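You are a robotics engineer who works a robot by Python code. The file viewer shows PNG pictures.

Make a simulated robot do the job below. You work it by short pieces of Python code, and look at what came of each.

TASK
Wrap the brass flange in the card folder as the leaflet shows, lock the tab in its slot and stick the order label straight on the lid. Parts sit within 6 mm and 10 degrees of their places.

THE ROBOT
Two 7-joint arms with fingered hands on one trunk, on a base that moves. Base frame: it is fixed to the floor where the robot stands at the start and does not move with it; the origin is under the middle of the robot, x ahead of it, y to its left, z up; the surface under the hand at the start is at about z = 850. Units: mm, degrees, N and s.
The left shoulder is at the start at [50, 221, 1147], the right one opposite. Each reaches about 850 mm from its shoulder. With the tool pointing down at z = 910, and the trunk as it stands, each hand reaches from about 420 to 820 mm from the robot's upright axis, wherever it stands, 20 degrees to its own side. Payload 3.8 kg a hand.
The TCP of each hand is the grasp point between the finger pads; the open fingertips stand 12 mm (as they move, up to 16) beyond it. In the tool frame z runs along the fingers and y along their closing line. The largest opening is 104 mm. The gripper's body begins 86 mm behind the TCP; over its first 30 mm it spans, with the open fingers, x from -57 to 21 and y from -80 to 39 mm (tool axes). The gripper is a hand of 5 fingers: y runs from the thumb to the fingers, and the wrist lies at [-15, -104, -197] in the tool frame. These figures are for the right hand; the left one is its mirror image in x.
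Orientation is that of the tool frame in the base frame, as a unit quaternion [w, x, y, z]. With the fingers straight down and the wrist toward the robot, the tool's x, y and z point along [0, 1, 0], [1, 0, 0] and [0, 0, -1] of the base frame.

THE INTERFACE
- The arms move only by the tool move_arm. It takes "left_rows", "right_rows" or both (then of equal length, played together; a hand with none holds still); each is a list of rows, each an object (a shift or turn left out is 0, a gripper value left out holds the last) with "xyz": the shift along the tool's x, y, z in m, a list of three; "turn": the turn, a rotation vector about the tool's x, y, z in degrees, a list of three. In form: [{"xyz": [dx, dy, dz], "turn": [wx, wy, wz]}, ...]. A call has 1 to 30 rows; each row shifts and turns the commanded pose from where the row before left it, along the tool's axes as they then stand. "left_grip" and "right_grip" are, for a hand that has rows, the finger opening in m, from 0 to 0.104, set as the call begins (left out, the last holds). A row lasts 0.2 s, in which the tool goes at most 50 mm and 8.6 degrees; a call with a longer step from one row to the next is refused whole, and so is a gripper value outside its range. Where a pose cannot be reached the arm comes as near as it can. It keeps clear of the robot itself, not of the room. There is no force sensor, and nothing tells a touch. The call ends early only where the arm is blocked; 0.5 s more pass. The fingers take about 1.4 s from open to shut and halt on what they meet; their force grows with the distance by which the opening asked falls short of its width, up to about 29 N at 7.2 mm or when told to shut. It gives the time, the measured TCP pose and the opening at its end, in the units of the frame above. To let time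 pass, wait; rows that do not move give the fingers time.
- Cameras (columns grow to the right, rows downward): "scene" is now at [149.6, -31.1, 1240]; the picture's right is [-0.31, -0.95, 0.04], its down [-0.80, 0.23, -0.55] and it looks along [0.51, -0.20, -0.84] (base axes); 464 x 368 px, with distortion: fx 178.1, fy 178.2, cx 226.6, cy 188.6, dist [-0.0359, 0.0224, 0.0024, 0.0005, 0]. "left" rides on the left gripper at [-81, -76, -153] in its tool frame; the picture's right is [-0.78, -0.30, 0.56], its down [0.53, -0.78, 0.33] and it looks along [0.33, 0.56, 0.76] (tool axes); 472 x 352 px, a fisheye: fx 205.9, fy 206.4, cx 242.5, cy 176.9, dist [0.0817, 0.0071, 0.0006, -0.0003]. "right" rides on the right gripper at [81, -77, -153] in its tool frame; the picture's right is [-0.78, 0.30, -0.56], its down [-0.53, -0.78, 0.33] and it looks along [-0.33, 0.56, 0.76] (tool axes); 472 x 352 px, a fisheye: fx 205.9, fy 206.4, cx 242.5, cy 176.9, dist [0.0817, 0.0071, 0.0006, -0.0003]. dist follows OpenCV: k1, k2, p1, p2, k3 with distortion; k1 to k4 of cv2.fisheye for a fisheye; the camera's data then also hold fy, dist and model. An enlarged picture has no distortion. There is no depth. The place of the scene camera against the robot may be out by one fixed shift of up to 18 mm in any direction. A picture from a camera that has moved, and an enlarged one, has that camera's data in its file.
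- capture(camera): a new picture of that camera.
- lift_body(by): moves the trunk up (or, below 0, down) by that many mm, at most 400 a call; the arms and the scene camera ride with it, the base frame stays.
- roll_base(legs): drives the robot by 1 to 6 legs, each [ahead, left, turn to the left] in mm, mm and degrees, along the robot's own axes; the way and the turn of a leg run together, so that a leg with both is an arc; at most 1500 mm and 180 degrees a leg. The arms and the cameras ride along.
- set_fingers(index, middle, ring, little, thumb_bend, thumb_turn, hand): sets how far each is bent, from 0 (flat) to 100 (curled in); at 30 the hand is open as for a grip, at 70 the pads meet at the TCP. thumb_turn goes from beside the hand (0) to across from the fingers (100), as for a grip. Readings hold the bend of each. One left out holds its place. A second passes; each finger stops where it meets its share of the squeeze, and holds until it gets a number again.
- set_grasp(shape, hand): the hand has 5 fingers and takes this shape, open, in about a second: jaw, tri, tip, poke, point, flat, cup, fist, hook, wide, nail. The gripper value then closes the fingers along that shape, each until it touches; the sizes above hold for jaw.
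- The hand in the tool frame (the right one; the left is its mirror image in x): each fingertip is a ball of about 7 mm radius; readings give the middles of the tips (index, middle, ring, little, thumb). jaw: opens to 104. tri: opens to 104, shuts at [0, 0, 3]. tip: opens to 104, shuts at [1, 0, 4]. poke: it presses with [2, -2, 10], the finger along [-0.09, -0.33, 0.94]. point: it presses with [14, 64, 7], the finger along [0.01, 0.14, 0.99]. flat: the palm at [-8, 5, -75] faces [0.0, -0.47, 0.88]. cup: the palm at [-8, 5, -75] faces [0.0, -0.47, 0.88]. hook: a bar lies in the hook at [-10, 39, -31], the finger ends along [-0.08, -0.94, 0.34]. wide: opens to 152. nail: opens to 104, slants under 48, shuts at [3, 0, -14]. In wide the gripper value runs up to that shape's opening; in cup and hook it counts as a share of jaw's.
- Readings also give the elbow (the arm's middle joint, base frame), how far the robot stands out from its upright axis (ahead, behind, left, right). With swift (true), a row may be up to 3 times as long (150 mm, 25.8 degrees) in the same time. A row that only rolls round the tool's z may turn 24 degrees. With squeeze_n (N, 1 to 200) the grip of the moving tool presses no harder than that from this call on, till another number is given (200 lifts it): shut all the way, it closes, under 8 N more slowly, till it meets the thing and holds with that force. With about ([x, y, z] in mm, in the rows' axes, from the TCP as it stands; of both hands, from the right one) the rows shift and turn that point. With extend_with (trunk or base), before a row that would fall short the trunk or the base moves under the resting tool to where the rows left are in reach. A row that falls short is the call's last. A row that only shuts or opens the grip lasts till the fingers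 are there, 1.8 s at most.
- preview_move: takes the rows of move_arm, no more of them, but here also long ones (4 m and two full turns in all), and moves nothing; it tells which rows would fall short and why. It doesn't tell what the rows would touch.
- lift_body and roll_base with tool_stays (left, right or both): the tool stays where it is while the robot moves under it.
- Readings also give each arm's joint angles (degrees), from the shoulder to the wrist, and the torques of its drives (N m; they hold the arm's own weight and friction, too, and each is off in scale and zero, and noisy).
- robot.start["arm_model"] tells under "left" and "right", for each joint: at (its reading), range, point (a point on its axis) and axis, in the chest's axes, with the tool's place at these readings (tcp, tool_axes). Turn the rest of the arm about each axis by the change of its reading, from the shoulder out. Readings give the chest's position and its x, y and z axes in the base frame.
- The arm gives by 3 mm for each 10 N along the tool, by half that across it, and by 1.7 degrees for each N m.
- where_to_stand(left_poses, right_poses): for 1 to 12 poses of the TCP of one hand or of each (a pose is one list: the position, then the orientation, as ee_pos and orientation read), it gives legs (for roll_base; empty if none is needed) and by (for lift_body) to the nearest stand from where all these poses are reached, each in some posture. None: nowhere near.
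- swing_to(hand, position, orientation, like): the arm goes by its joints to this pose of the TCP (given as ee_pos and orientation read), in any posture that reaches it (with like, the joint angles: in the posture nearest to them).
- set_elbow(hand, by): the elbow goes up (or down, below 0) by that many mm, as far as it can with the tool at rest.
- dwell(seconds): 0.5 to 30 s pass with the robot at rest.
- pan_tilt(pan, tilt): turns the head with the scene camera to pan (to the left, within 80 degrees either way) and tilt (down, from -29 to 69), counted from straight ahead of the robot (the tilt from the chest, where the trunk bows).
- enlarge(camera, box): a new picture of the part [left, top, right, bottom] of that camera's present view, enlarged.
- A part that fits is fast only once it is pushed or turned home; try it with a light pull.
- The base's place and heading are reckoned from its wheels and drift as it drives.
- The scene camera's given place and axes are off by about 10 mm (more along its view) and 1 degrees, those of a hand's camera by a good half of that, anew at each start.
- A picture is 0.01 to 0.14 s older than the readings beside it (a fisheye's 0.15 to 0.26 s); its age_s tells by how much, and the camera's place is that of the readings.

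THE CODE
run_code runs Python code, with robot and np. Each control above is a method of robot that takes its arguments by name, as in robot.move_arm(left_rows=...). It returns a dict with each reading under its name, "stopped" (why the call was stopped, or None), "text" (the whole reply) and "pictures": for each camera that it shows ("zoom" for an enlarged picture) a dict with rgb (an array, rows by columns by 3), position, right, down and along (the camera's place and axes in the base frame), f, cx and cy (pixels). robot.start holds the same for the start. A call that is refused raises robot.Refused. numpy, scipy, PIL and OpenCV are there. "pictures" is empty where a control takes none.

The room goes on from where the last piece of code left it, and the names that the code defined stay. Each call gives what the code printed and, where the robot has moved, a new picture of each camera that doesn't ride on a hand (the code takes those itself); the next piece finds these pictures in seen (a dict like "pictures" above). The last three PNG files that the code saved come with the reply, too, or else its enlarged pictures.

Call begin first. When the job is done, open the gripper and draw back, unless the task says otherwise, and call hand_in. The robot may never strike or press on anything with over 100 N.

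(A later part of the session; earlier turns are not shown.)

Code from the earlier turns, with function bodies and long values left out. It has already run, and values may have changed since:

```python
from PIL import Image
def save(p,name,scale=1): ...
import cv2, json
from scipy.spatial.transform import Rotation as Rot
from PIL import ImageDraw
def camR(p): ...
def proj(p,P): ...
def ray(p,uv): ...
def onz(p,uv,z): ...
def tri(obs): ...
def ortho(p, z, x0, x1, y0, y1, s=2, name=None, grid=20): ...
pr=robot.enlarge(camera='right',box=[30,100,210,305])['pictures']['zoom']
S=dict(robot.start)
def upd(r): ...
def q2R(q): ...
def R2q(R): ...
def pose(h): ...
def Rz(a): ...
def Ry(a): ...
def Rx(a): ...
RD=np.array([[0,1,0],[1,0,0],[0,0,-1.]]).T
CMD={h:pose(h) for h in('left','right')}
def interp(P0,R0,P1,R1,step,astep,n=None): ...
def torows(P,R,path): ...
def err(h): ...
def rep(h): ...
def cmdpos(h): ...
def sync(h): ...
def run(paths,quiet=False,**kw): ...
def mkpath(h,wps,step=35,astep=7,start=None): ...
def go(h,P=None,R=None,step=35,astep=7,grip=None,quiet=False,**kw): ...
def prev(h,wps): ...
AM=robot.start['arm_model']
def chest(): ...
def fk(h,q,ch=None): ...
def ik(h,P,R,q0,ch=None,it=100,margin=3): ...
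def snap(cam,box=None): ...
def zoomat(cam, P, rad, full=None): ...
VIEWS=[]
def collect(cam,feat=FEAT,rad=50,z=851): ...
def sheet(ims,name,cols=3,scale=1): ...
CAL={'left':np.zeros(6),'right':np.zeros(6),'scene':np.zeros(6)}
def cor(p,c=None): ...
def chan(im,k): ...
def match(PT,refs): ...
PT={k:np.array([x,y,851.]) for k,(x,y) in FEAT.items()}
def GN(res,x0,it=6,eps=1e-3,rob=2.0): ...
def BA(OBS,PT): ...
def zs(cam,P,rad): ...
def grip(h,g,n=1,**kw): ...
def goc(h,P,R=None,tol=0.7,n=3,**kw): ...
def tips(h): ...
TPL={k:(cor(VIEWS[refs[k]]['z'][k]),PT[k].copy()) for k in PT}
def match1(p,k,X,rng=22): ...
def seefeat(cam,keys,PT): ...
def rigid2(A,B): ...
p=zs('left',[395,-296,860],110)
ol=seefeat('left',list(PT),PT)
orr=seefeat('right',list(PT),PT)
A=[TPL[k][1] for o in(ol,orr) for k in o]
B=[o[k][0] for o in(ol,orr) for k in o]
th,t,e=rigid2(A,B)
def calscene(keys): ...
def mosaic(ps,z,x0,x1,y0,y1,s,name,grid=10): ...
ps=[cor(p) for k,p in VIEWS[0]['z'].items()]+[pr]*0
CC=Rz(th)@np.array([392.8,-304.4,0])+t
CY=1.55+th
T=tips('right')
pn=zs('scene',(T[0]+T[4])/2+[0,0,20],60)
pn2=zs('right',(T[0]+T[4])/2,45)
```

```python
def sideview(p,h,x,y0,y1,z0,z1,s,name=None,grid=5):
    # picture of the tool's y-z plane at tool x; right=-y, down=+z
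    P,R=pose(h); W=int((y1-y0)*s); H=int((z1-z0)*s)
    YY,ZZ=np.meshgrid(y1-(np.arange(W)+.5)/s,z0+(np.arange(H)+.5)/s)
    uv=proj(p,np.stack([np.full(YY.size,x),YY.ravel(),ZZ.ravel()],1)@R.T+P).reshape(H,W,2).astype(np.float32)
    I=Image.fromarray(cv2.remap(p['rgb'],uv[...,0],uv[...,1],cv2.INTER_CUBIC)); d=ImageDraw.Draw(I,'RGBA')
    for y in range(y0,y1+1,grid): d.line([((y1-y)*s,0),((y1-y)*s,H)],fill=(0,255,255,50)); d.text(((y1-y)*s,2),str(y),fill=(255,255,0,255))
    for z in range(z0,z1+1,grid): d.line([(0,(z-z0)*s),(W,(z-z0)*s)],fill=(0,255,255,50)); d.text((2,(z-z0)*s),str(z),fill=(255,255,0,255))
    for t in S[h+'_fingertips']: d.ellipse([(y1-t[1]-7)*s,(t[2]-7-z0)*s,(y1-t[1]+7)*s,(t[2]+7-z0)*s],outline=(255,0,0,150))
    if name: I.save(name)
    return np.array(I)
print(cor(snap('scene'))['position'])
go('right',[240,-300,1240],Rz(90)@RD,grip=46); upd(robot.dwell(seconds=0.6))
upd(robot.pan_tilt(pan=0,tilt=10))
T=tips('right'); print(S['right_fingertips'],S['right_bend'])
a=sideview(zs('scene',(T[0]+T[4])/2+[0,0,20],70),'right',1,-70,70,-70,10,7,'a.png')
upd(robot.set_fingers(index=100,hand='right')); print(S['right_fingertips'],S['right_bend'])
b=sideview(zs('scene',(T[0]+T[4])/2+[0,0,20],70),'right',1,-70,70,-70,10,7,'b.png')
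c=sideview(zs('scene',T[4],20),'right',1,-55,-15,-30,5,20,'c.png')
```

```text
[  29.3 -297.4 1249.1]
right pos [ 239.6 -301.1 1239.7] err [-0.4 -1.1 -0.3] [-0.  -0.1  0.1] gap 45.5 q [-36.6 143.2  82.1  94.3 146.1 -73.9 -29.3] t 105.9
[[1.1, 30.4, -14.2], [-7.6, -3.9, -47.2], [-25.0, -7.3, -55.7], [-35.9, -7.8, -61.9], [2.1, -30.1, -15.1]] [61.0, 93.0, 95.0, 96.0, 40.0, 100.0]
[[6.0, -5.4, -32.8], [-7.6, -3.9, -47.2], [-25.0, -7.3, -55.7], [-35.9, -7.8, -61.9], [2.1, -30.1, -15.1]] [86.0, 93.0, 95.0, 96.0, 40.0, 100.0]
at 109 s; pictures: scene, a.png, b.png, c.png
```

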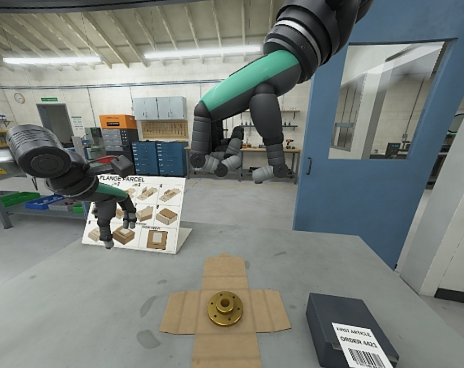

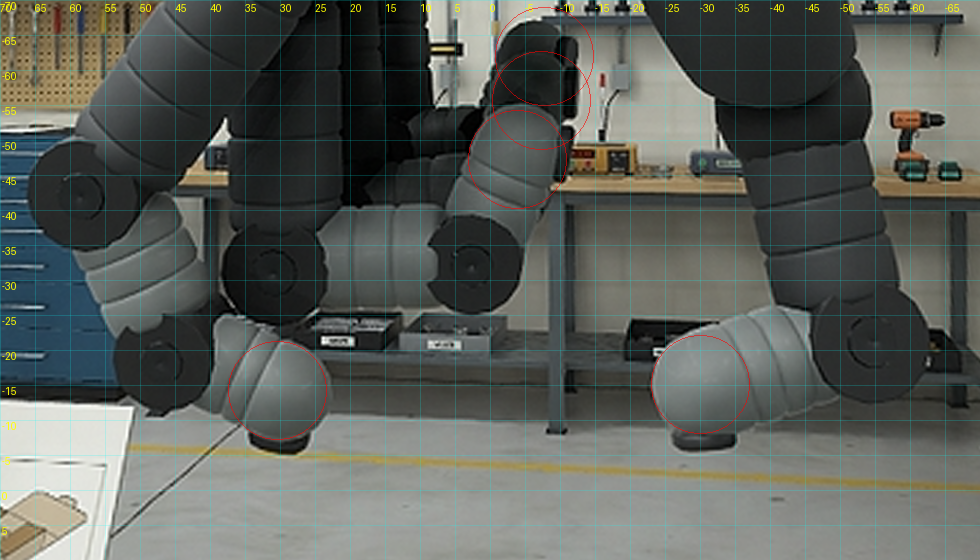

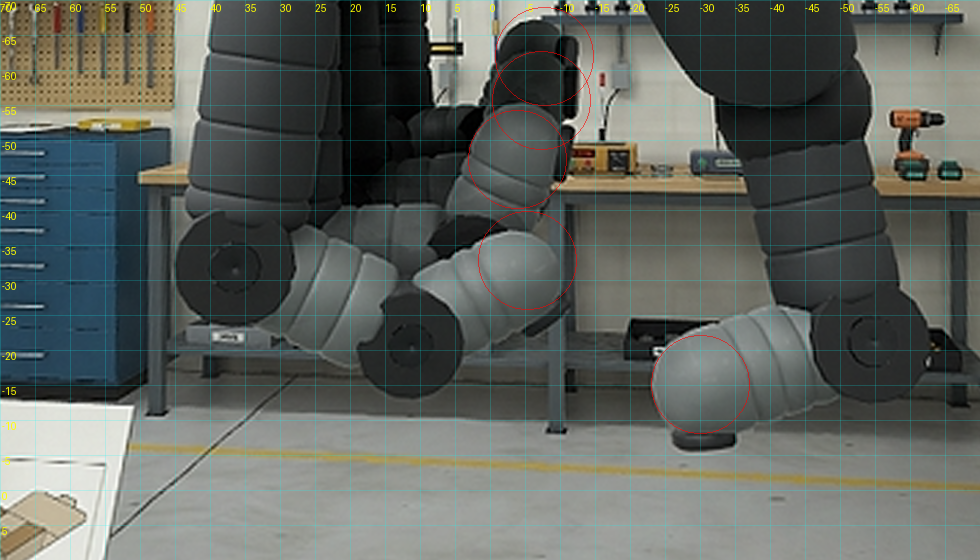

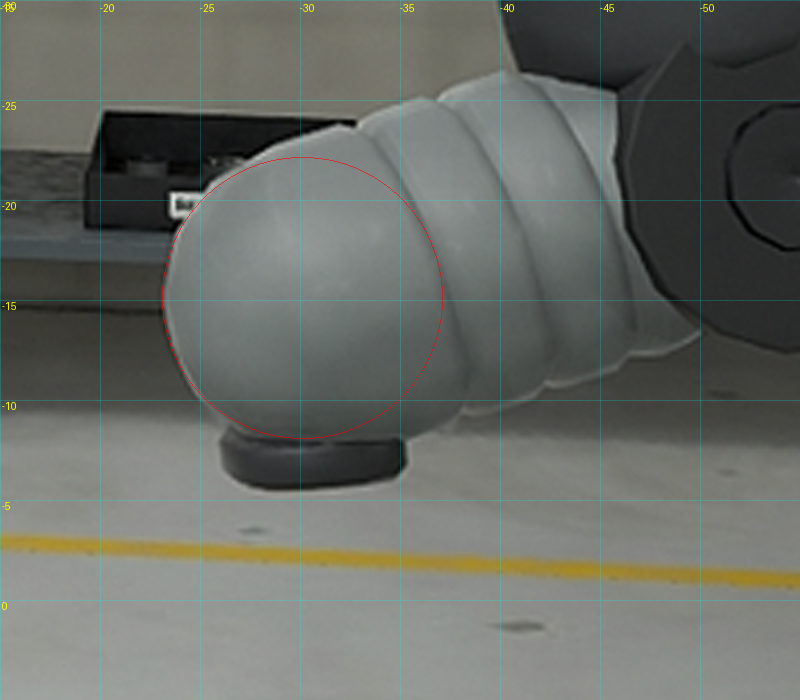

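```python
go('right',[380,-520,1100],Rz(45)@RD)
upd(robot.pan_tilt(pan=0,tilt=35))
ZT=850.5
def C(u,v,z=0): return CC+Rz(CY)@np.array([u,v,0.])+[0,0,ZT+z]
def toC(P): return (np.array(P)-CC-[0,0,ZT])@Rz(CY)
def RC(yaw=0,pitch=0,roll=0): return Rz(CY+yaw)@RD@Ry(roll)@Rx(pitch)
def tcp_for(P,R,off): return np.array(P)-R@np.array(off,float)
upd(robot.set_grasp(shape='nail',hand='left')); grip('left',46)
upd(robot.set_fingers(index=100,hand='left')); upd(robot.set_fingers(index=100,hand='left')); print(S['left_fingertips'],S['left_bend'])
R=RC(-90,8); NL=np.array(S['left_fingertips'][4])+[0,4,9.5]
print(NL,prev('left',[(tcp_for(C(0,168,60),R,NL),R),(tcp_for(C(0,168,0),R,NL),R)]))
```

```text
right pos [ 379.6 -519.4 1100.2] err [-0.4  0.6  0.2] [0.  0.4 0.2] gap 35.3 q [-38.2 118.2  60.   98.6 119.1 -60.9 -14. ] t 111.6
[[-5.9, -5.4, -56.7], [9.0, -4.2, -46.7], [24.8, -7.0, -54.6], [36.2, -8.0, -61.5], [-1.1, -30.9, -14.9]] [100.0, 93.0, 95.0, 96.0, 39.0, 100.0]
[ -1.1 -26.9  -5.4] left hand would fall short: row 1, 2 (row 1: joint 7 at its end (1 is at the shoulder); short by 123.0 mm and 52.0 degrees; another posture of the arm reaches the last pose; with extend_with the robot looks for a place from which the rows are in reach)
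left fingertips at the last pose, as now bent (base frame): [[387.0, -154.0, 898.0], [402.0, -153.0, 888.0], [418.0, -150.0, 896.0], [429.0, -150.0, 902.0], [391.0, -122.0, 860.0]]
at 118 s; pictures: scene
```

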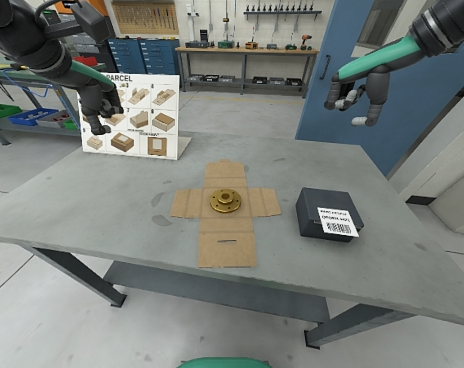

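```python
rng=np.random.default_rng(0)
def margin(h,q):
    rg=np.array(AM[h]['range']); return np.minimum(q-rg[:,0],rg[:,1]-q)
def iksols(h,P,R,n=30,ch=None,show=8):
    rg=np.array(AM[h]['range']); out=[]
    for i in range(n):
        q,e=ik(h,P,R,rg[:,0]+(rg[:,1]-rg[:,0])*rng.uniform(.1,.9,7),ch,it=70)
        if e<1.5 and not any(np.abs(q-o).max()<25 for o in out): out.append(q)
    out.sort(key=lambda q:-margin(h,q).min())
    for q in out[:show]:
        pts=fk(h,q,ch)[2]; print(np.round(q),'m',round(margin(h,q).min()),'elbow',np.round(pts[3]),'wrist',np.round(pts[5]))
    return out
sl=iksols('left',tcp_for(C(0,168,60),R,NL),R)
print(S['left_joint angles'],S['left_elbow'])
```

```text
[ 96.  43. -94.  83. -67.  67. 125.] m 47 elbow [ 134.  109. 1141.] wrist [ 405.  -74. 1111.]
[ 57.  26. -31.  83.  70. -99. -54.] m 16 elbow [122.  44. 993.] wrist [ 405.  -74. 1111.]
[ 124.   33. -137.   83.  -31.   50.  108.] m 10 elbow [ 141.   72. 1243.] wrist [ 405.  -74. 1111.]
[  53.   17.  -19.   83. -122.  107.  122.] m 8 elbow [119.   6. 969.] wrist [ 405.  -74. 1111.]
[-61. 143.  53.  83. -41.  54. 114.] m 4 elbow [ 139.   87. 1220.] wrist [ 405.  -74. 1111.]
[98.9, 61.1, -70.2, 107.6, -109.7, 83.1, -135.4] [66.5, 172.4, 1163.2]
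at 118 s; pictures: none, as the robot has not moved
```

```python
def swing(h,P,R,like):
    q,e=ik(h,np.array(P,float),R,like); print('ik',np.round(q),round(e,1))
    r=upd(robot.swing_to(hand=h,position=[float(v) for v in P],orientation=R2q(R),like=[float(v) for v in q]))
    if r['stopped']: print('STOPPED',r['stopped']); sync(h)
    else: CMD[h]=(np.array(P,float),R)
    rep(h); print('cmd check',cmdpos(h)-CMD[h][0])
swing('left',[380,-120,1080],RC(-70,8),[96,43,-94,83,113,-67,-55])
print(prev('left',[(tcp_for(C(0,168,60),R,NL),R),(tcp_for(C(0,168,0),R,NL),R)]))
```

```text
ik [109.  50. -82.  89. 111. -81. -28.] 0.0
left pos [ 380.6 -121.6 1080.9] err [ 0.6 -1.6  0.9] [-0.2 -0.1 -0.1] gap 35.1 q [106.5  50.1 -78.1  89.2 108.8 -82.2 -27. ] t 123.2
cmd check [ 0.4 -0.3  0. ]
every row is in reach
left fingertips at the last pose, as now bent (base frame): [[386.0, -154.0, 899.0], [401.0, -153.0, 888.0], [417.0, -151.0, 897.0], [428.0, -150.0, 903.0], [391.0, -122.0, 861.0]]
at 123 s; pictures: scene
```

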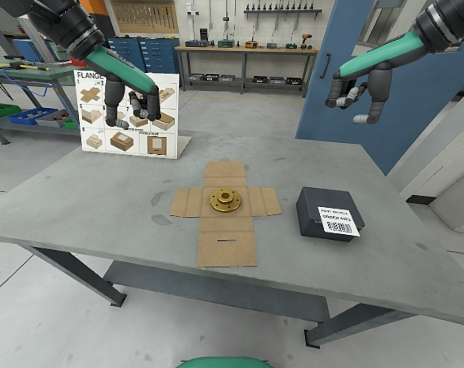

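```python
def ptc(h,off): P,R=pose(h); return toC(P+R@np.array(off,float))
def nail(h,i=4): return np.array(S[h+'_fingertips'][i])+([0,4,9.5] if i==4 else [0,-4,8.7])
go('left',tcp_for(C(0,170,60),R,NL),R)
goc('left',tcp_for(C(0,168,6),R,NL),R,step=12)
for i in range(6):
    go('left',CMD['left'][0]+[0,0,-1.5],quiet=True)
    print(np.round(toC(CMD['left'][0]+R@NL),1),ptc('left',NL),ptc('left',nail('left')),S['left_fingertips'][4],S['left_joint torques'])
save(zs('scene',C(0,165,10),30),'a.png',2); save(zs('left',C(0,165,5),30),'b.png',2)
```

```text
left pos [ 391.8 -147.9  902.3] err [-0.4  0.8  0.9] [ 0.1 -0.1  0.2] gap 35.1 q [ 87.2  43.7 -81.1  83.3 104.9 -72.2 -53.1] t 124.9
left at [ 392.1 -151.1  847.4] off [-0.1 -0.5 -0. ] cmd [ 391.8 -150.3  848.8] rot [ 0.  -0.2  0.2]
[ -0.5 168.3   5.9] [ -0.2 167.1   4.6] [ -0.2 167.1   4.6] [-1.1, -30.9, -14.9] [23.0, -0.5, 6.57, 1.23, 0.62, 0.33, -0.13]
[ -0.5 168.3   4.4] [  0.1 169.4   1.9] [  0.1 169.4   1.9] [-1.1, -30.9, -14.9] [22.69, -0.38, 6.59, 1.15, 0.63, 0.4, 0.04]
[ -0.5 168.3   2.9] [  0.3 169.3   1.9] [  0.3 169.3   1.9] [-1.1, -30.9, -14.9] [22.79, -0.35, 7.02, 1.14, 0.69, 0.34, -0.17]
[ -0.5 168.3   1.4] [ -1.1 169.3  -0.2] [ -1.1 169.3  -0.2] [-1.1, -30.9, -14.9] [23.3, -0.18, 7.25, 1.8, 0.66, 0.29, -0.04]
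[ -0.5 168.3  -0.1] [ -0.9 169.2  -0.2] [ -0.9 169.2  -0.2] [-1.1, -30.9, -14.9] [23.58, -0.54, 6.73, 1.78, 0.68, 0.28, 0.04]
[ -0.5 168.3  -1.6] [ -0.7 169.2  -0.2] [ -0.7 169.2  -0.2] [-1.1, -30.9, -14.9] [22.93, -0.87, 7.15, 1.31, 0.62, 0.35, -0.12]
at 130 s; pictures: scene, a.png, b.png
```

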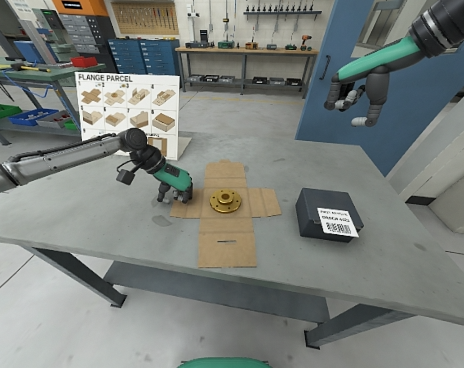

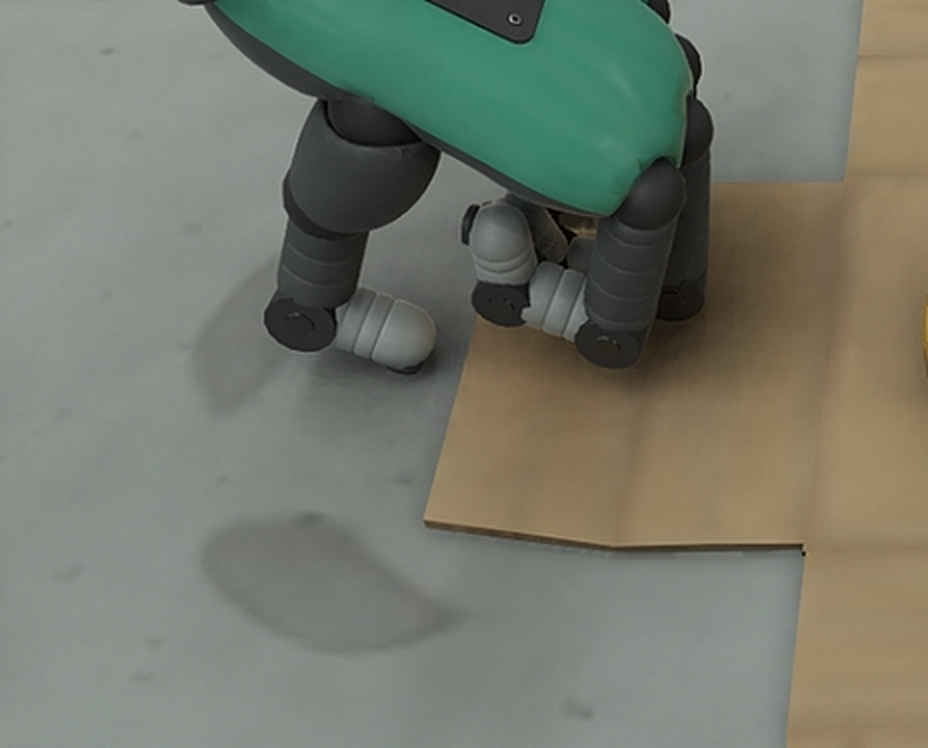

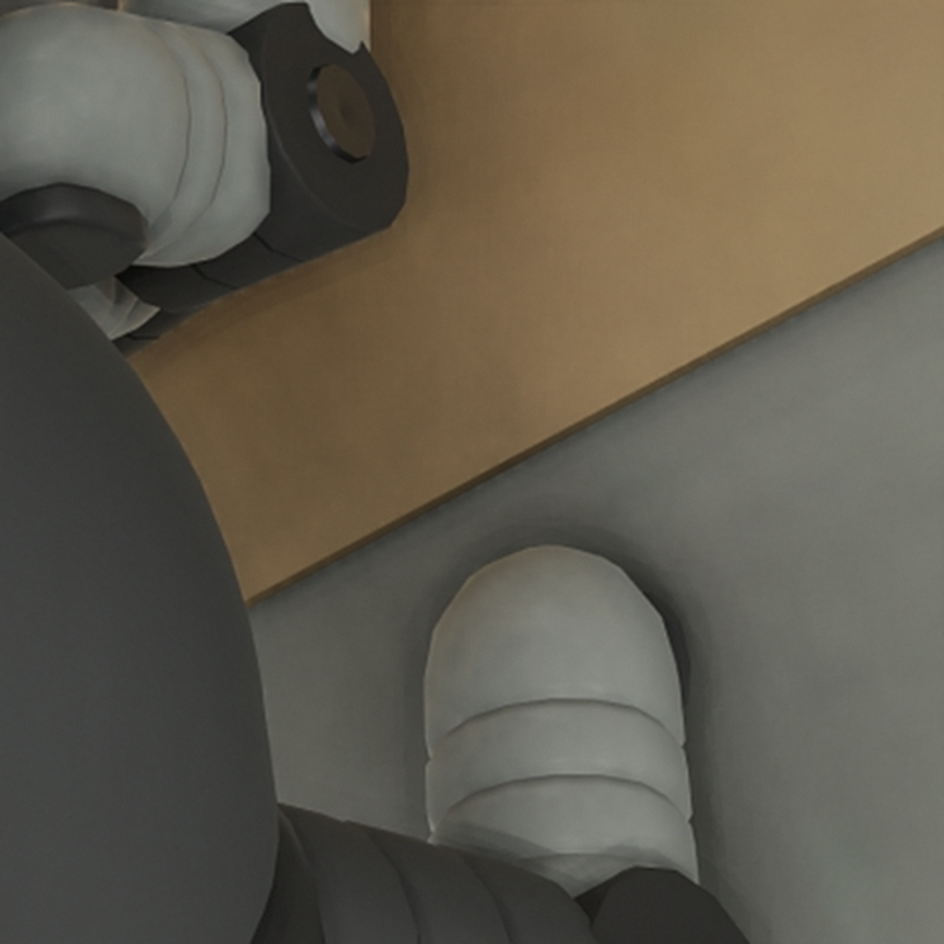

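```python
def nudge(h,d,**kw): return go(h,CMD[h][0]+Rz(CY)@np.array(d,float),quiet=True,**kw)
nudge('left',[0,0,-1]); print(ptc('left',NL))
ims=[]
for d in (-8,-4,-3):
    nudge('left',[0,d,0],step=2)
    print(np.round(toC(CMD['left'][0]+R@NL),1),ptc('left',NL),ptc('left',nail('left')),S['left_joint torques'])
    ims.append(zs('scene',C(-15,150,5),30)); ims.append(zs('left',C(0,158,2),25))
sheet(ims[0::2]+ims[1::2],'a.png',3)
```

```text
[ -0.5 169.1  -0.7]
[ -0.5 160.3  -2.6] [ -1.4 160.3  -1.3] [ -1.4 160.3  -1.3] [21.3, -0.67, 6.09, 0.88, 0.67, 0.39, -0.06]
[ -0.5 156.3  -2.6] [ -0.7 156.4  -1.2] [ -1.4 156.9  -2.3] [21.75, -1.88, 5.99, 1.76, 1.14, 0.65, -0.07]
[ -0.5 153.3  -2.6] [ -0.8 155.3  -1.4] [ -1.5 155.8  -2.5] [20.73, -2.36, 6.56, 2.66, 1.34, 0.57, -0.12]
at 133 s; pictures: scene, a.png
```

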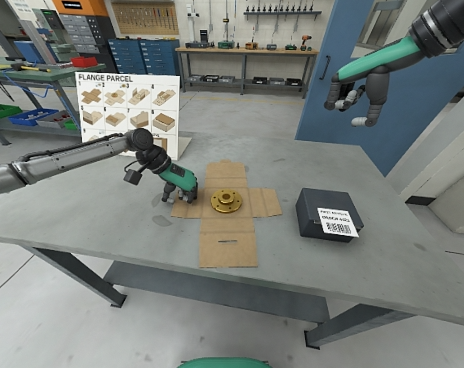

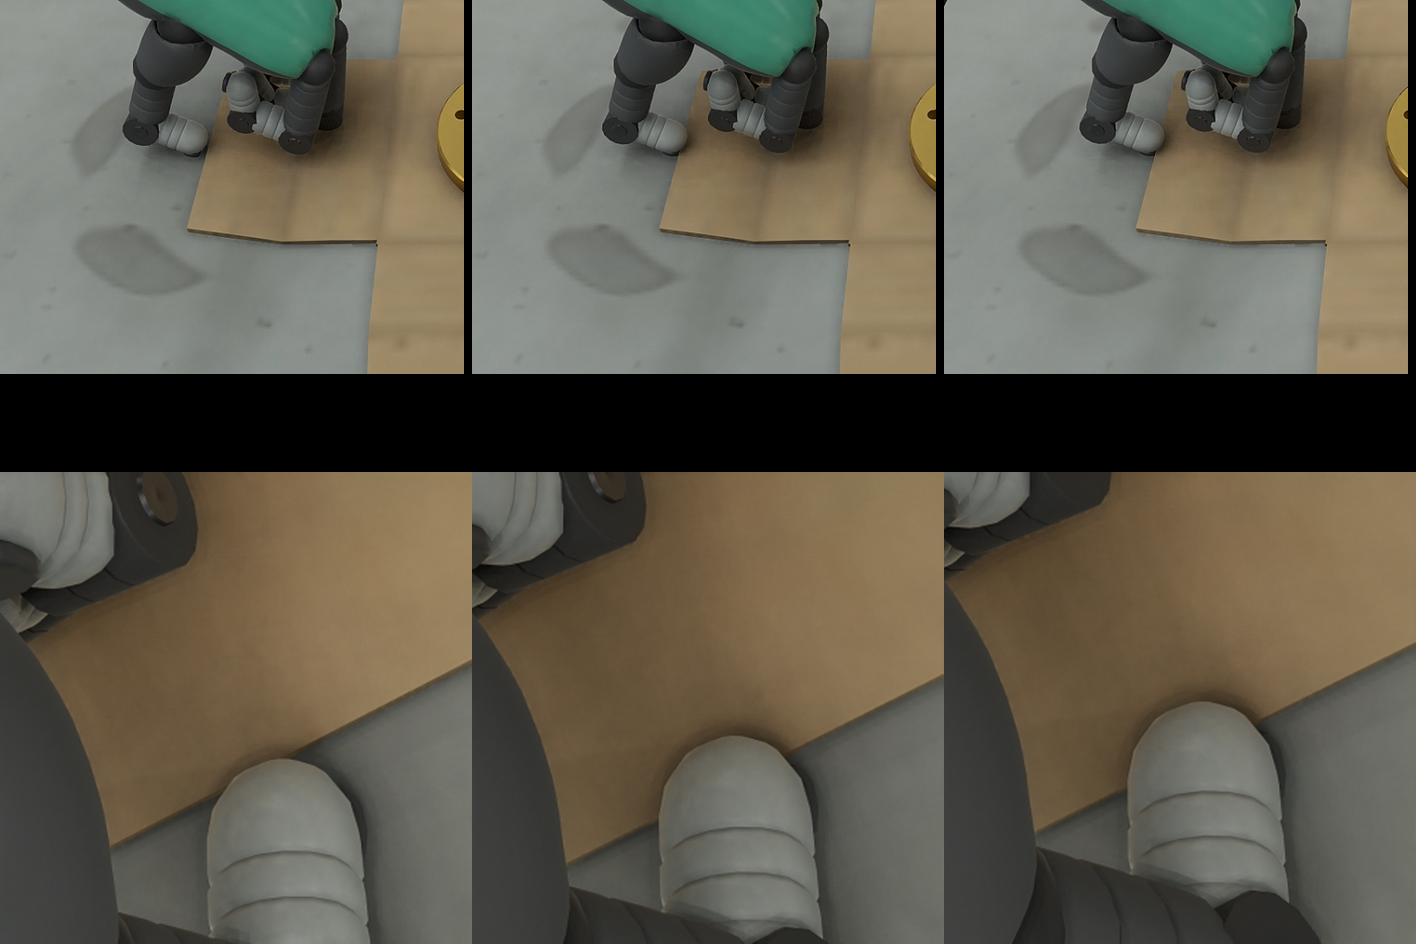

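```python
ims=[]
for d in ([0,-0.5,4],[0,-0.5,4],[0,-1,4]):
    nudge('left',d,step=1.5)
    print(np.round(toC(CMD['left'][0]+R@NL),1),ptc('left',NL),ptc('left',nail('left')),S['left_joint torques'])
    ims.append(zs('scene',C(-15,150,5),30)); ims.append(zs('left',C(0,158,2),25))
sheet(ims[0::2]+ims[1::2],'a.png',3)
```

```text
[ -0.5 152.8   1.4] [ -1.6 152.8   0.6] [ -2.3 153.2  -0.5] [23.87, -1.39, 7.84, 3.31, 1.34, 0.64, 0.05]
[ -0.5 152.3   5.4] [ -1.8 153.2   4.2] [ -2.5 153.6   3.1] [24.31, -1.81, 7.12, 1.76, 1.33, 0.46, -0.06]
[ -0.5 151.3   9.4] [ -0.8 150.3   9.8] [ -1.5 150.7   8.7] [24.37, -1.29, 7.43, 2.37, 1.25, 0.34, 0.05]
at 136 s; pictures: scene, a.png
```

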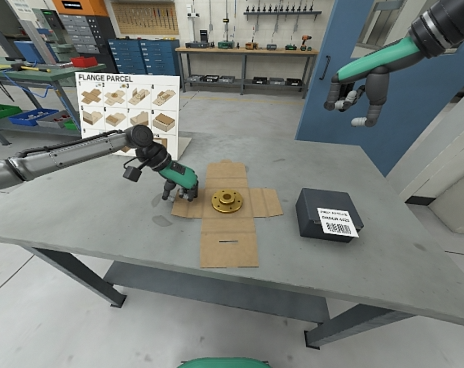

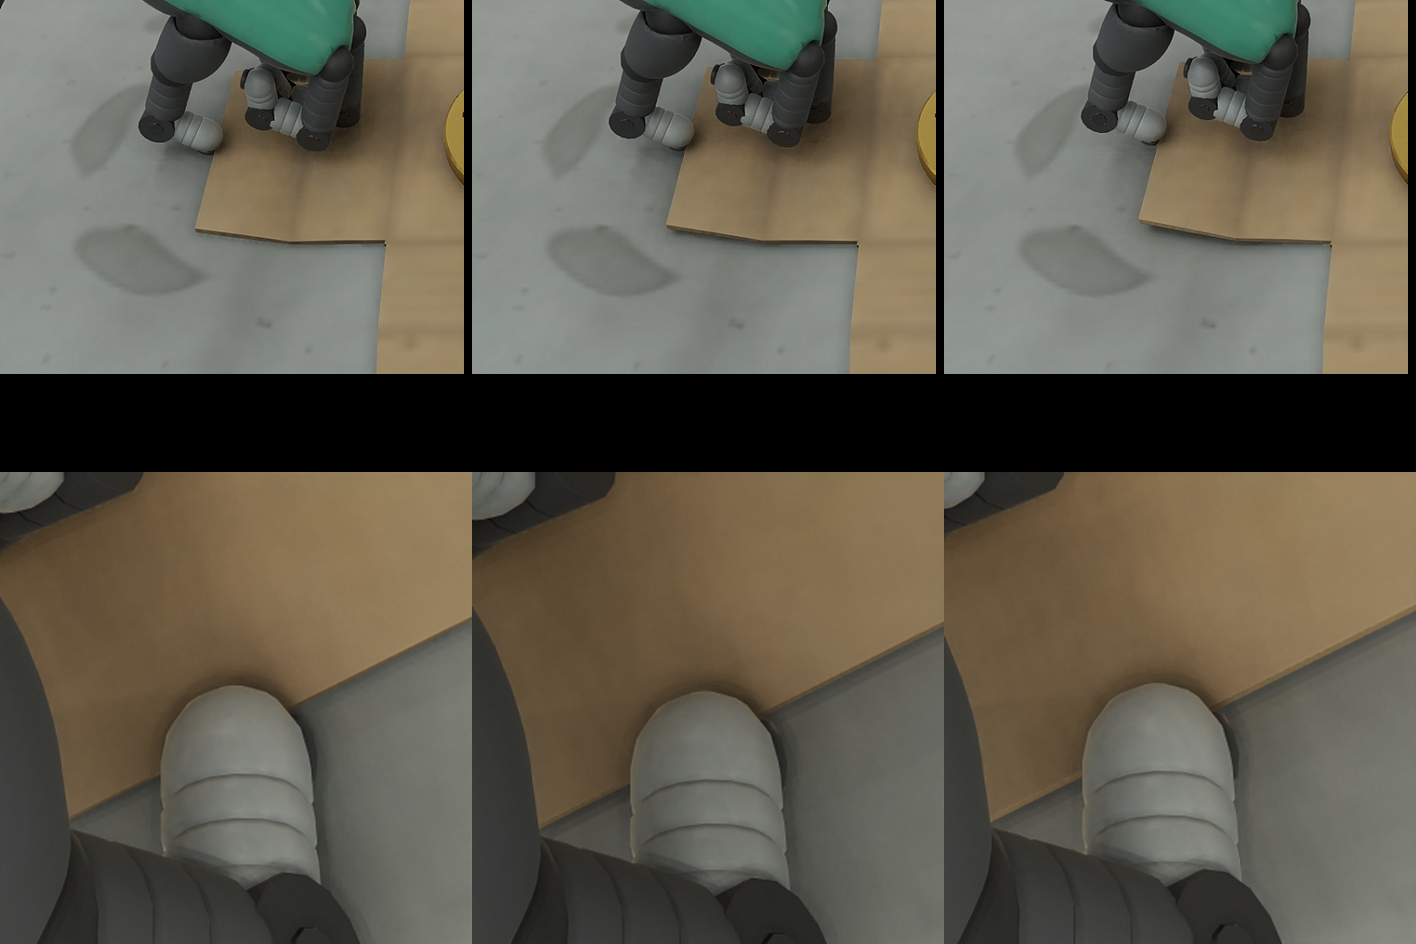

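```python
def arc(h,A,ax,ang,off,dr=0,turn=1.0,da=3,start=None):
    # carry tool point off about the line (A,ax) by ang; radius changes by dr; tool turns by turn*ang
    P,R=start if start is not None else CMD[h]; ax=np.array(ax,float); X=P+R@np.array(off,float); r=X-A; al=ax*(r@ax); r=r-al; L=np.linalg.norm(r)
    n=max(1,int(np.ceil(abs(ang)/da))); path=[]
    for i in range(1,n+1):
        f=i/n; R1=Rot.from_rotvec(ax*ang*f*turn,degrees=True).as_matrix()@R
        X1=A+al+Rot.from_rotvec(ax*ang*f,degrees=True).apply(r)*(L+dr*f)/L
        path.append((X1-R1@np.array(off,float),R1))
    return path
U=Rz(CY)[:,0]; V=Rz(CY)[:,1]
ims=[]
for a in (10,12,12):
    run({'left':arc('left',C(0,68.5,1),U,a,NL,dr=-0.6,turn=0.8)},quiet=True)
    print(np.round(toC(CMD['left'][0]+CMD['left'][1]@NL),1),ptc('left',NL),ptc('left',nail('left')),S['left_joint angles'])
    ims.append(zs('scene',C(-15,130,20),30)); ims.append(zs('left',pose('left')[0]+pose('left')[1]@NL,35))
sheet(ims[0::2]+ims[1::2],'a.png',3)
```

```text
[ -0.5 148.   23.5] [ -0.5 148.   21.4] [ -1.2 148.3  21.7] [88.1, 37.3, -87.5, 81.1, 98.4, -70.5, -47.9]
[ -0.5 141.1  39.2] [  0.3 141.4  38.8] [ -0.4 141.6  39.2] [92.1, 31.7, -90.6, 79.1, 93.5, -76.9, -42.1]
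[ -0.5 131.1  53.1] [ -0.9 130.9  52.1] [ -1.6 131.1  52.5] [96.0, 24.9, -95.0, 75.7, 90.9, -82.4, -37.7]
at 139 s; pictures: scene, a.png
```

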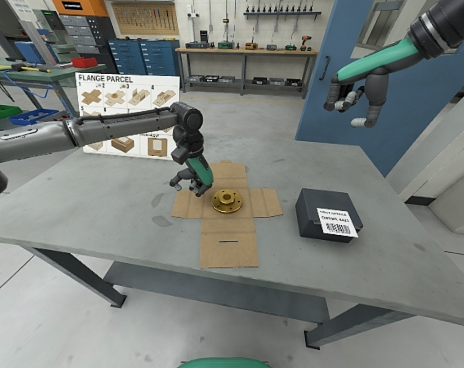

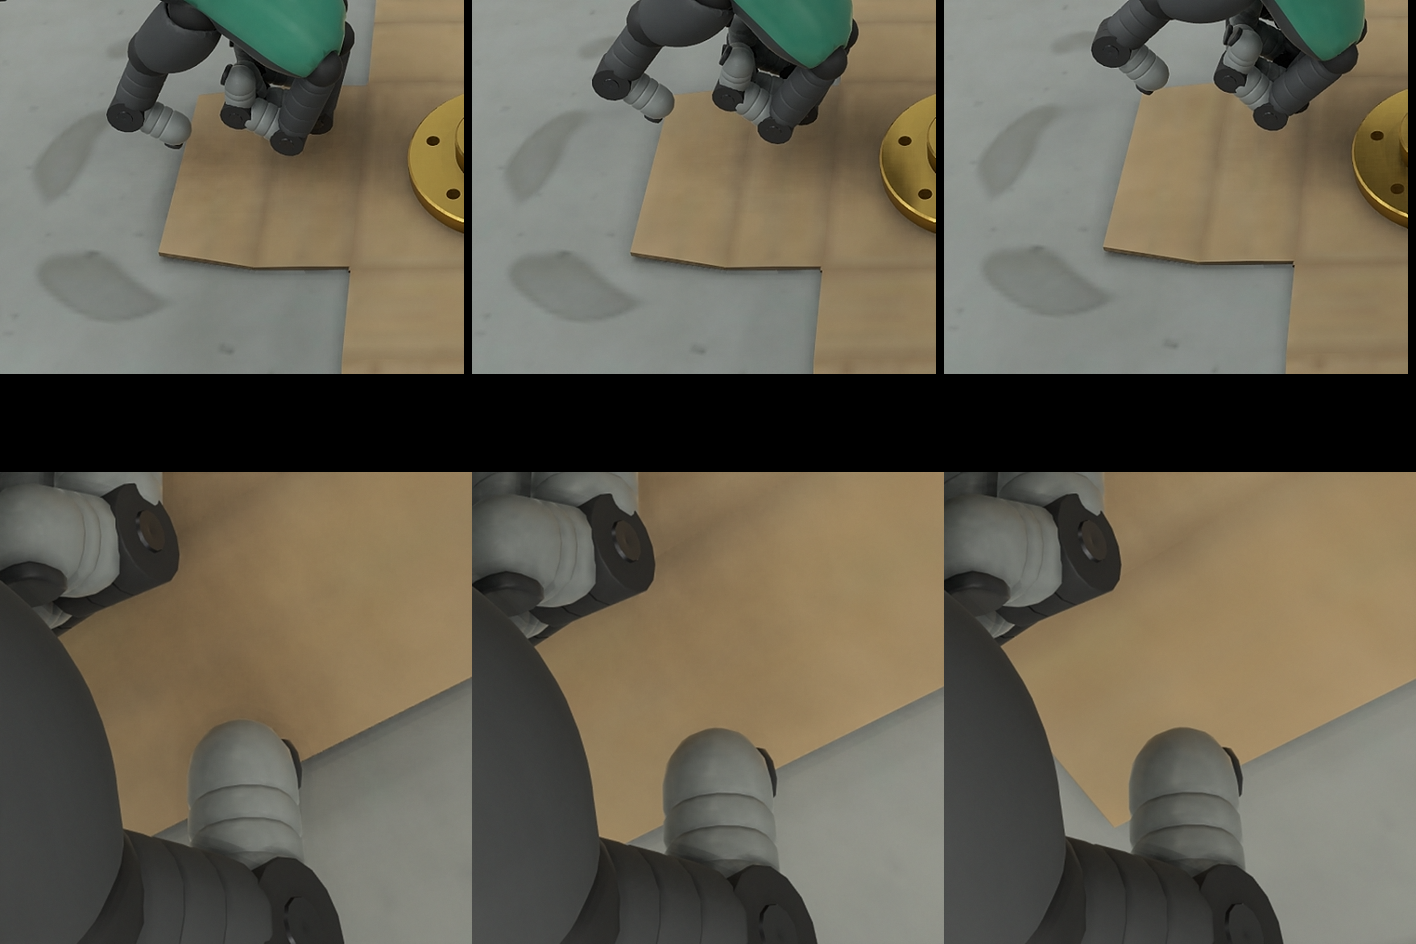

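```python
go('left',tcp_for(C(0,175,110),R,NL),R)
TH=2.0
DIM=dict(a=61,b=72,sw=43.2,sf=43.2,fw=47.5,ff=89.5,bw=49.5,lid=95.5,tab=21)
ST=dict(x=CC[0],y=CC[1],yaw=CY,Lw=0,Lf=0,Rw=0,Rf=0,Fw=0,Ff=0,Bw=0,Bl=0,Bt=0)
def frames(s):
    # each panel: origin on its hinge (mid thickness), e1 outward, e2 along hinge, n = inner normal
    Rb=Rz(s['yaw']); O=np.array([s['x'],s['y'],ZT+TH/2]); F={}; Z=np.array([0,0,1.])
    F['base']=(O,Rb[:,0],Rb[:,1],Z)
    for d,off,ch in [(Rb[:,1],DIM['b'],[('Lw','sw'),('Lf','sf')]),(-Rb[:,1],DIM['b'],[('Rw','sw'),('Rf','sf')]),(-Rb[:,0],DIM['a'],[('Fw','fw'),('Ff','ff')]),(Rb[:,0],DIM['a'],[('Bw','bw'),('Bl','lid'),('Bt','tab')])]:
        o=O+d*off; ang=0; e2=np.cross(Z,d)
        for k,L in ch:
            ang+=np.radians(s[k]); e1=d*np.cos(ang)+Z*np.sin(ang); n=-d*np.sin(ang)+Z*np.cos(ang)
            F[k]=(o,e1,e2,n); o=o+e1*DIM[L]
    return F
def polys():
    D=DIM; sym=lambda pts:[(a,b) for a,b in pts]+[(a,-b) for a,b in pts[::-1]]
    P={'base':sym([(-D['a'],D['b']),(D['a'],D['b'])]),'Fw':sym([(0,71.7),(D['fw'],71.7)]),'Ff':sym([(0,71.7),(D['ff'],65.7)]),'Bw':sym([(0,71.7),(D['bw'],71.7)]),
       'Bl':sym([(0,71.7),(D['lid']-14,71.7),(D['lid'],57.7)]),'Bt':sym([(0,22),(10.5,22),(D['tab'],15)])}
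    for s in 'LR': P[s+'w']=sym([(0,59.7),(D['sw'],59.7)]); P[s+'f']=sym([(0,59.7),(D['sf'],51.2)])
    return P
SLOT=[(23.8,23.5),(28.8,23.5),(28.8,-23.5),(23.8,-23.5)]
def pp(k,a,b,c=0,s=None):
    o,e1,e2,n=frames(s or ST)[k]; return o+e1*a+e2*b+n*c
def overlay(p,s=None,scale=2,pts=(),name=None):
    s=s or ST; F=frames(s); I=Image.fromarray(p['rgb']); I=I.resize((int(I.width*scale),int(I.height*scale)),Image.LANCZOS); d=ImageDraw.Draw(I,'RGBA')
    for k,pl in list(polys().items())+[('Ff',SLOT)]:
        o,e1,e2,n=F[k]; c=TH/2*np.sign((p['position']-o)@n)
        X=np.array([o+e1*a+e2*b+n*c for a,b in pl]); X=np.concatenate([np.linspace(X[i],X[(i+1)%len(X)],8) for i in range(len(X))])
        uv=(proj(p,X)+.5)*scale
        if np.all(np.isfinite(uv)): d.line([tuple(u) for u in uv],fill=(0,255,255,130))
    for X in pts:
        u=(proj(p,X)[0]+.5)*scale; d.ellipse([u[0]-3,u[1]-3,u[0]+3,u[1]+3],outline=(255,0,0,255))
    if name: I.save(name)
    return np.array(I)
def brown(im):
    im=im.astype(np.float32); return cv2.GaussianBlur((im[...,0]-im[...,2])/(im.sum(2)/3+15)*100,(0,0),0.8)
from scipy.ndimage import map_coordinates
def edgepts(s):
    E=[]
    for k,pl in polys().items():
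        if k=='base': continue
        for i in range(len(pl)-1):
            a,b=np.array(pl[i]),np.array(pl[i+1])
            if abs(a[0]-b[0])<1e-6 and k in('Lw','Rw','Fw','Bw') and False: continue
            L=np.linalg.norm(b-a); t=(b-a)/L; nn=np.array([-t[1],t[0]])
            for f in np.arange(3,L-2,5): E.append((k,a+t*f,t,nn))
        if k.endswith('w'):
            for f in np.arange(-55,56,6): E.append((k,np.array([0,f]),np.array([0,1.]),np.array([-1.,0])))
    return E
def fit(ps,keys,rad=(6,3,1.5),prior=None,verbose=True):
    B=[brown(p['rgb']) for p in ps]; E=edgepts(ST); names=list(polys()); ki=np.array([names.index(e[0]) for e in E])
    A=np.array([e[1] for e in E]); T=np.array([e[2] for e in E]); N=np.array([e[3] for e in E])
    def world(s):
        F=frames(s); M=np.array([F[k] for k in names])[ki]
        return M[:,0]+M[:,1]*A[:,:1]+M[:,2]*A[:,1:], M[:,1]*T[:,:1]+M[:,2]*T[:,1:], M[:,1]*N[:,:1]+M[:,2]*N[:,1:], M[:,3]
    for r in rad:
        X,Tw,Nw,Zw=world(ST); obs=[]
        for p,b in zip(ps,B):
            view=X-p['position']; dist=np.linalg.norm(view,axis=1); side=np.cross(view,Tw); side/=np.linalg.norm(side,axis=1)[:,None]; side*=np.sign((side*Nw).sum(1))[:,None]
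            c=TH/2*np.sign((side*Zw).sum(1)); Y=X+Zw*c[:,None]
            ds=np.linspace(-r-1.5,r+1.5,int((2*r+3)*5)+1); uv=proj(p,(Y[:,None]+side[:,None]*ds[None,:,None]).reshape(-1,3)).reshape(len(Y),-1,2)
            ok=np.isfinite(uv).all((1,2)); uv=np.nan_to_num(uv); ok&=(uv.min((1,2))>2)&(uv[...,0].max(1)<b.shape[1]-3)&(uv[...,1].max(1)<b.shape[0]-3)
            val=map_coordinates(b,[uv[...,1],uv[...,0]],order=1); lum=map_coordinates(p['rgb'].mean(2),[uv[...,1],uv[...,0]],order=1)
            ins=val[:,:4].mean(1); out=val[:,-4:].mean(1); ok&=(ins>22)&(ins<65)&(out<13)&(out>-15)&(lum[:,-4:].mean(1)>75)
            for i in np.where(ok)[0]:
                m=out[i]+(ins[i]-out[i])*0.45; j=np.where(val[i]>m)[0].max(); dd=ds[j]+(ds[1]-ds[0])*(val[i,j]-m)/(val[i,j]-val[i,j+1]+1e-9) if j+1<len(ds) else ds[j]
                obs.append((i,c[i],side[i],Y[i]+side[i]*dd))
        if not obs: print('no edges'); return
        idx=np.array([o[0] for o in obs]); cs=np.array([o[1] for o in obs]); sd_=np.array([o[2] for o in obs]); Q=np.array([o[3] for o in obs]); x0=np.array([ST[k] for k in keys],float)
        def res(x):
            X,_,_,Zw=world({**ST,**dict(zip(keys,x))}); return np.r_[((X[idx]+Zw[idx]*cs[:,None]-Q)*sd_).sum(1)/0.4,(x-x0)/10]
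        x,rr,sd=GN(res,x0,it=5,rob=1.0); ST.update(zip(keys,[float(v) for v in x]))
    if verbose: print({k:(round(ST[k],1),round(float(s_),1)) for k,s_ in zip(keys,sd)},'n',len(obs),'med',round(float(np.median(np.abs(rr[:len(obs)]))*0.4),2))
def cardview(cam,rad=130,P=None): return zs(cam,np.array([ST['x'],ST['y'],870]) if P is None else P,rad)
ps=[cardview('scene',170),cardview('left',150),cardview('right',170)]
fit(ps,['x','y','yaw','Lw','Lf'])
overlay(ps[0],name='a.png'); overlay(ps[1],name='b.png')
overlay(zs('scene',C(-40,120,5),30),name='c.png')
```

```text
left pos [ 389.  -144.2  951.7] err [-3.1 -0.5  0.3] [-0.2 -0.3 -0. ] gap 35.1 q [ 91.8  44.9 -79.7  84.5 107.4 -76.5 -51.3] t 140.8
{'x': (395.8, 0.1), 'y': (-299.7, 0.0), 'yaw': (1.8, 0.0), 'Lw': (1.9, 0.3), 'Lf': (-1.7, 0.6)} n 504 med 0.76
at 141 s; pictures: scene, a.png, b.png, c.png
```

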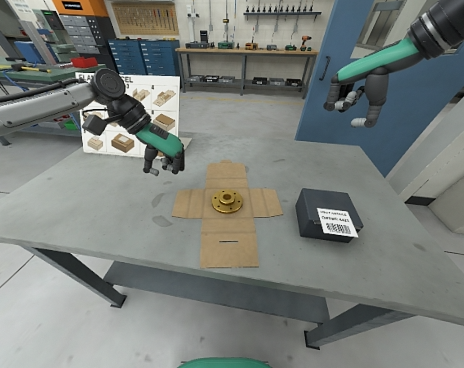

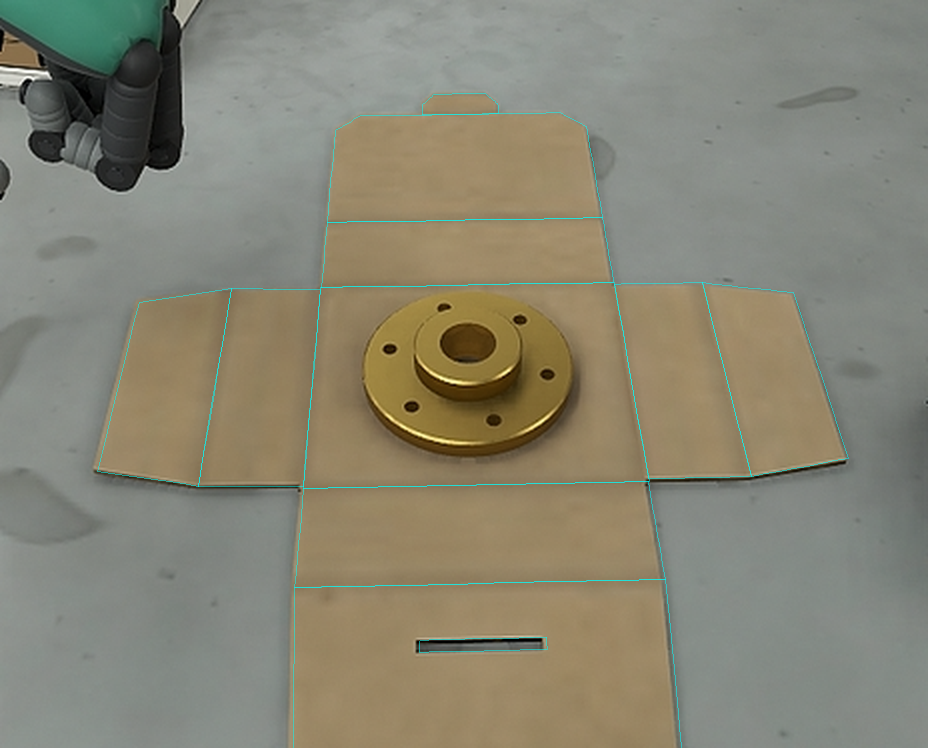

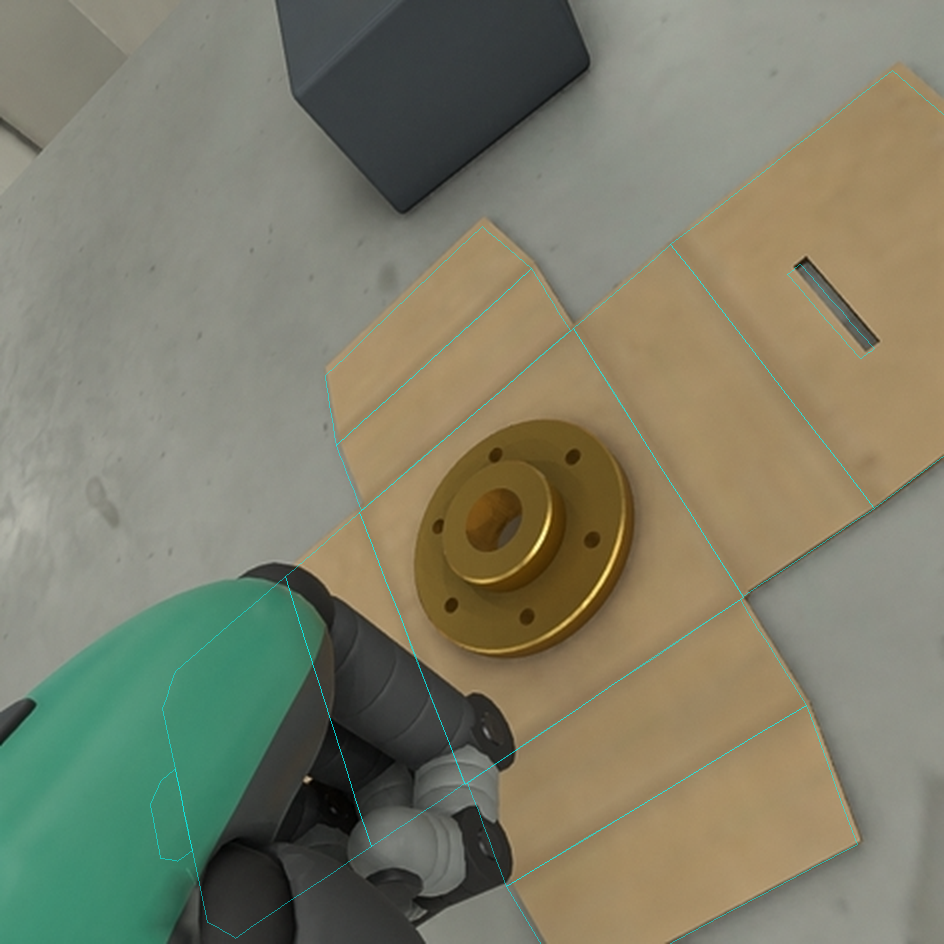

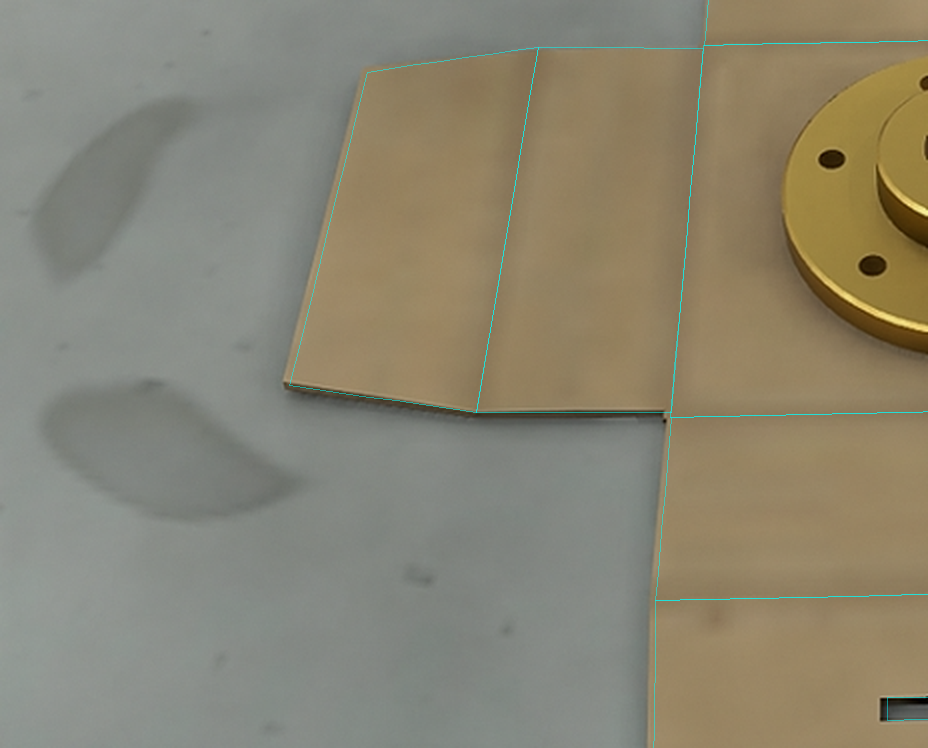

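```python
def setC():
    global CC,CY,U,V
    CC=np.array([ST['x'],ST['y'],0]); CY=ST['yaw']; U=Rz(CY)[:,0]; V=Rz(CY)[:,1]
ST['Lw']=0; ST['Lf']=0; setC()
def handsph(h,tp=None):
    m=np.array([1 if h=='right' else -1,1,1.]); L=[]
    for x in (6,-17,-40):
        L+=[((x,22,-80),17),((x,0,-97),18),((x*0.8-3,-22,-112),20),((x,31,-55),11),((x,31,-32),10),((x,5,-33),9)]
    L+=[((0,-32,-92),20),((0,-43,-66),15),((0,-48,-42),10),((0,-54,-21),9),((-15,-60,-138),40),((-15,-82,-168),40),((-15,-104,-197),45),((81,-82,-163),26),((40,-85,-170),12)]
    out=[(np.array(c)*m,r) for c,r in L]
    for t in (tp if tp is not None else S[h+'_fingertips']): out.append((np.array(t,float),9))
    return np.array([o[0] for o in out]),np.array([o[1] for o in out],float)
def wsph(h,P,R,tp=None):
    c,r=handsph(h,tp); return c@R.T+P,r
def ontable(X): return X[:,0]>228+0.158*X[:,1]+5   # front edge of the table
CAMT={'right':(np.array([81,-77,-153.]),np.array([[-0.78,0.30,-0.56],[-0.53,-0.78,0.33],[-0.33,0.56,0.76]])),'left':(np.array([-81,-76,-153.]),np.array([[-0.78,-0.30,0.56],[0.53,-0.78,0.33],[0.33,0.56,0.76]]))}
DISP=np.array([[x,y,z] for x in (275,310,345,385) for y in(-490,-530,-570,-610,-640) for z in (880,915)],float)
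def observer(h,campos,target,other=None,n=4000,avoid=None,show=5,clear=25):
    cp,cm=CAMT[h]; campos=np.array(campos,float); d=np.array(target)-campos; d/=np.linalg.norm(d); out=[]
    Rs=Rot.random(n*10,random_state=1).as_matrix(); dc=np.einsum('ij,nkj,k->ni',cm,Rs,d)
    sgn=1 if h=='right' else -1
    ok=(dc[:,2]>0.75)&(sgn*dc[:,0]<-0.05)&(np.abs(dc[:,1])<0.5)
    for R in Rs[ok]:
        P=campos-R@cp; X,r=wsph(h,P,R)
        if ((X[:,2]-r<ZT+6)&(X[:,0]+r>228+0.158*X[:,1])).any(): continue
        if (np.linalg.norm(X[:,None]-DISP[None],axis=2)-r[:,None]).min()<25: continue
        if other is not None and (np.linalg.norm(X[:,None]-other[0][None],axis=2)-r[:,None]-other[1][None]).min()<clear: continue
        if avoid is not None and (np.linalg.norm(X[:,None]-avoid[None],axis=2)-r[:,None]).min()<15: continue
        out.append((Rot.from_matrix(R@CMD[h][1].T).magnitude(),P,R))
    out.sort(key=lambda o:o[0]); res=[]
    for a,P,R in out[:60]:
        q,e=ik(h,P,R,S[h+'_joint angles'],it=60)
        if e<1.5 and margin(h,q).min()>6:
            pts=fk(h,q)[2]; res.append((P,R,q))
            print(len(res)-1,round(np.degrees(a)),np.round(P),'axis',np.round(R@[0,.6,.8],2),'q',np.round(q),'elbow',np.round(pts[3]),'wrist',np.round(pts[5]))
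            if len(res)>=show: break
    return res
R=RC(-90,3); Pl=tcp_for(C(-30,160,0),R,NL)
obs=observer('right',[235,-165,895],C(-30,160,3),wsph('left',Pl,R))
```

```text
at 141 s; pictures: none, as the robot has not moved
```

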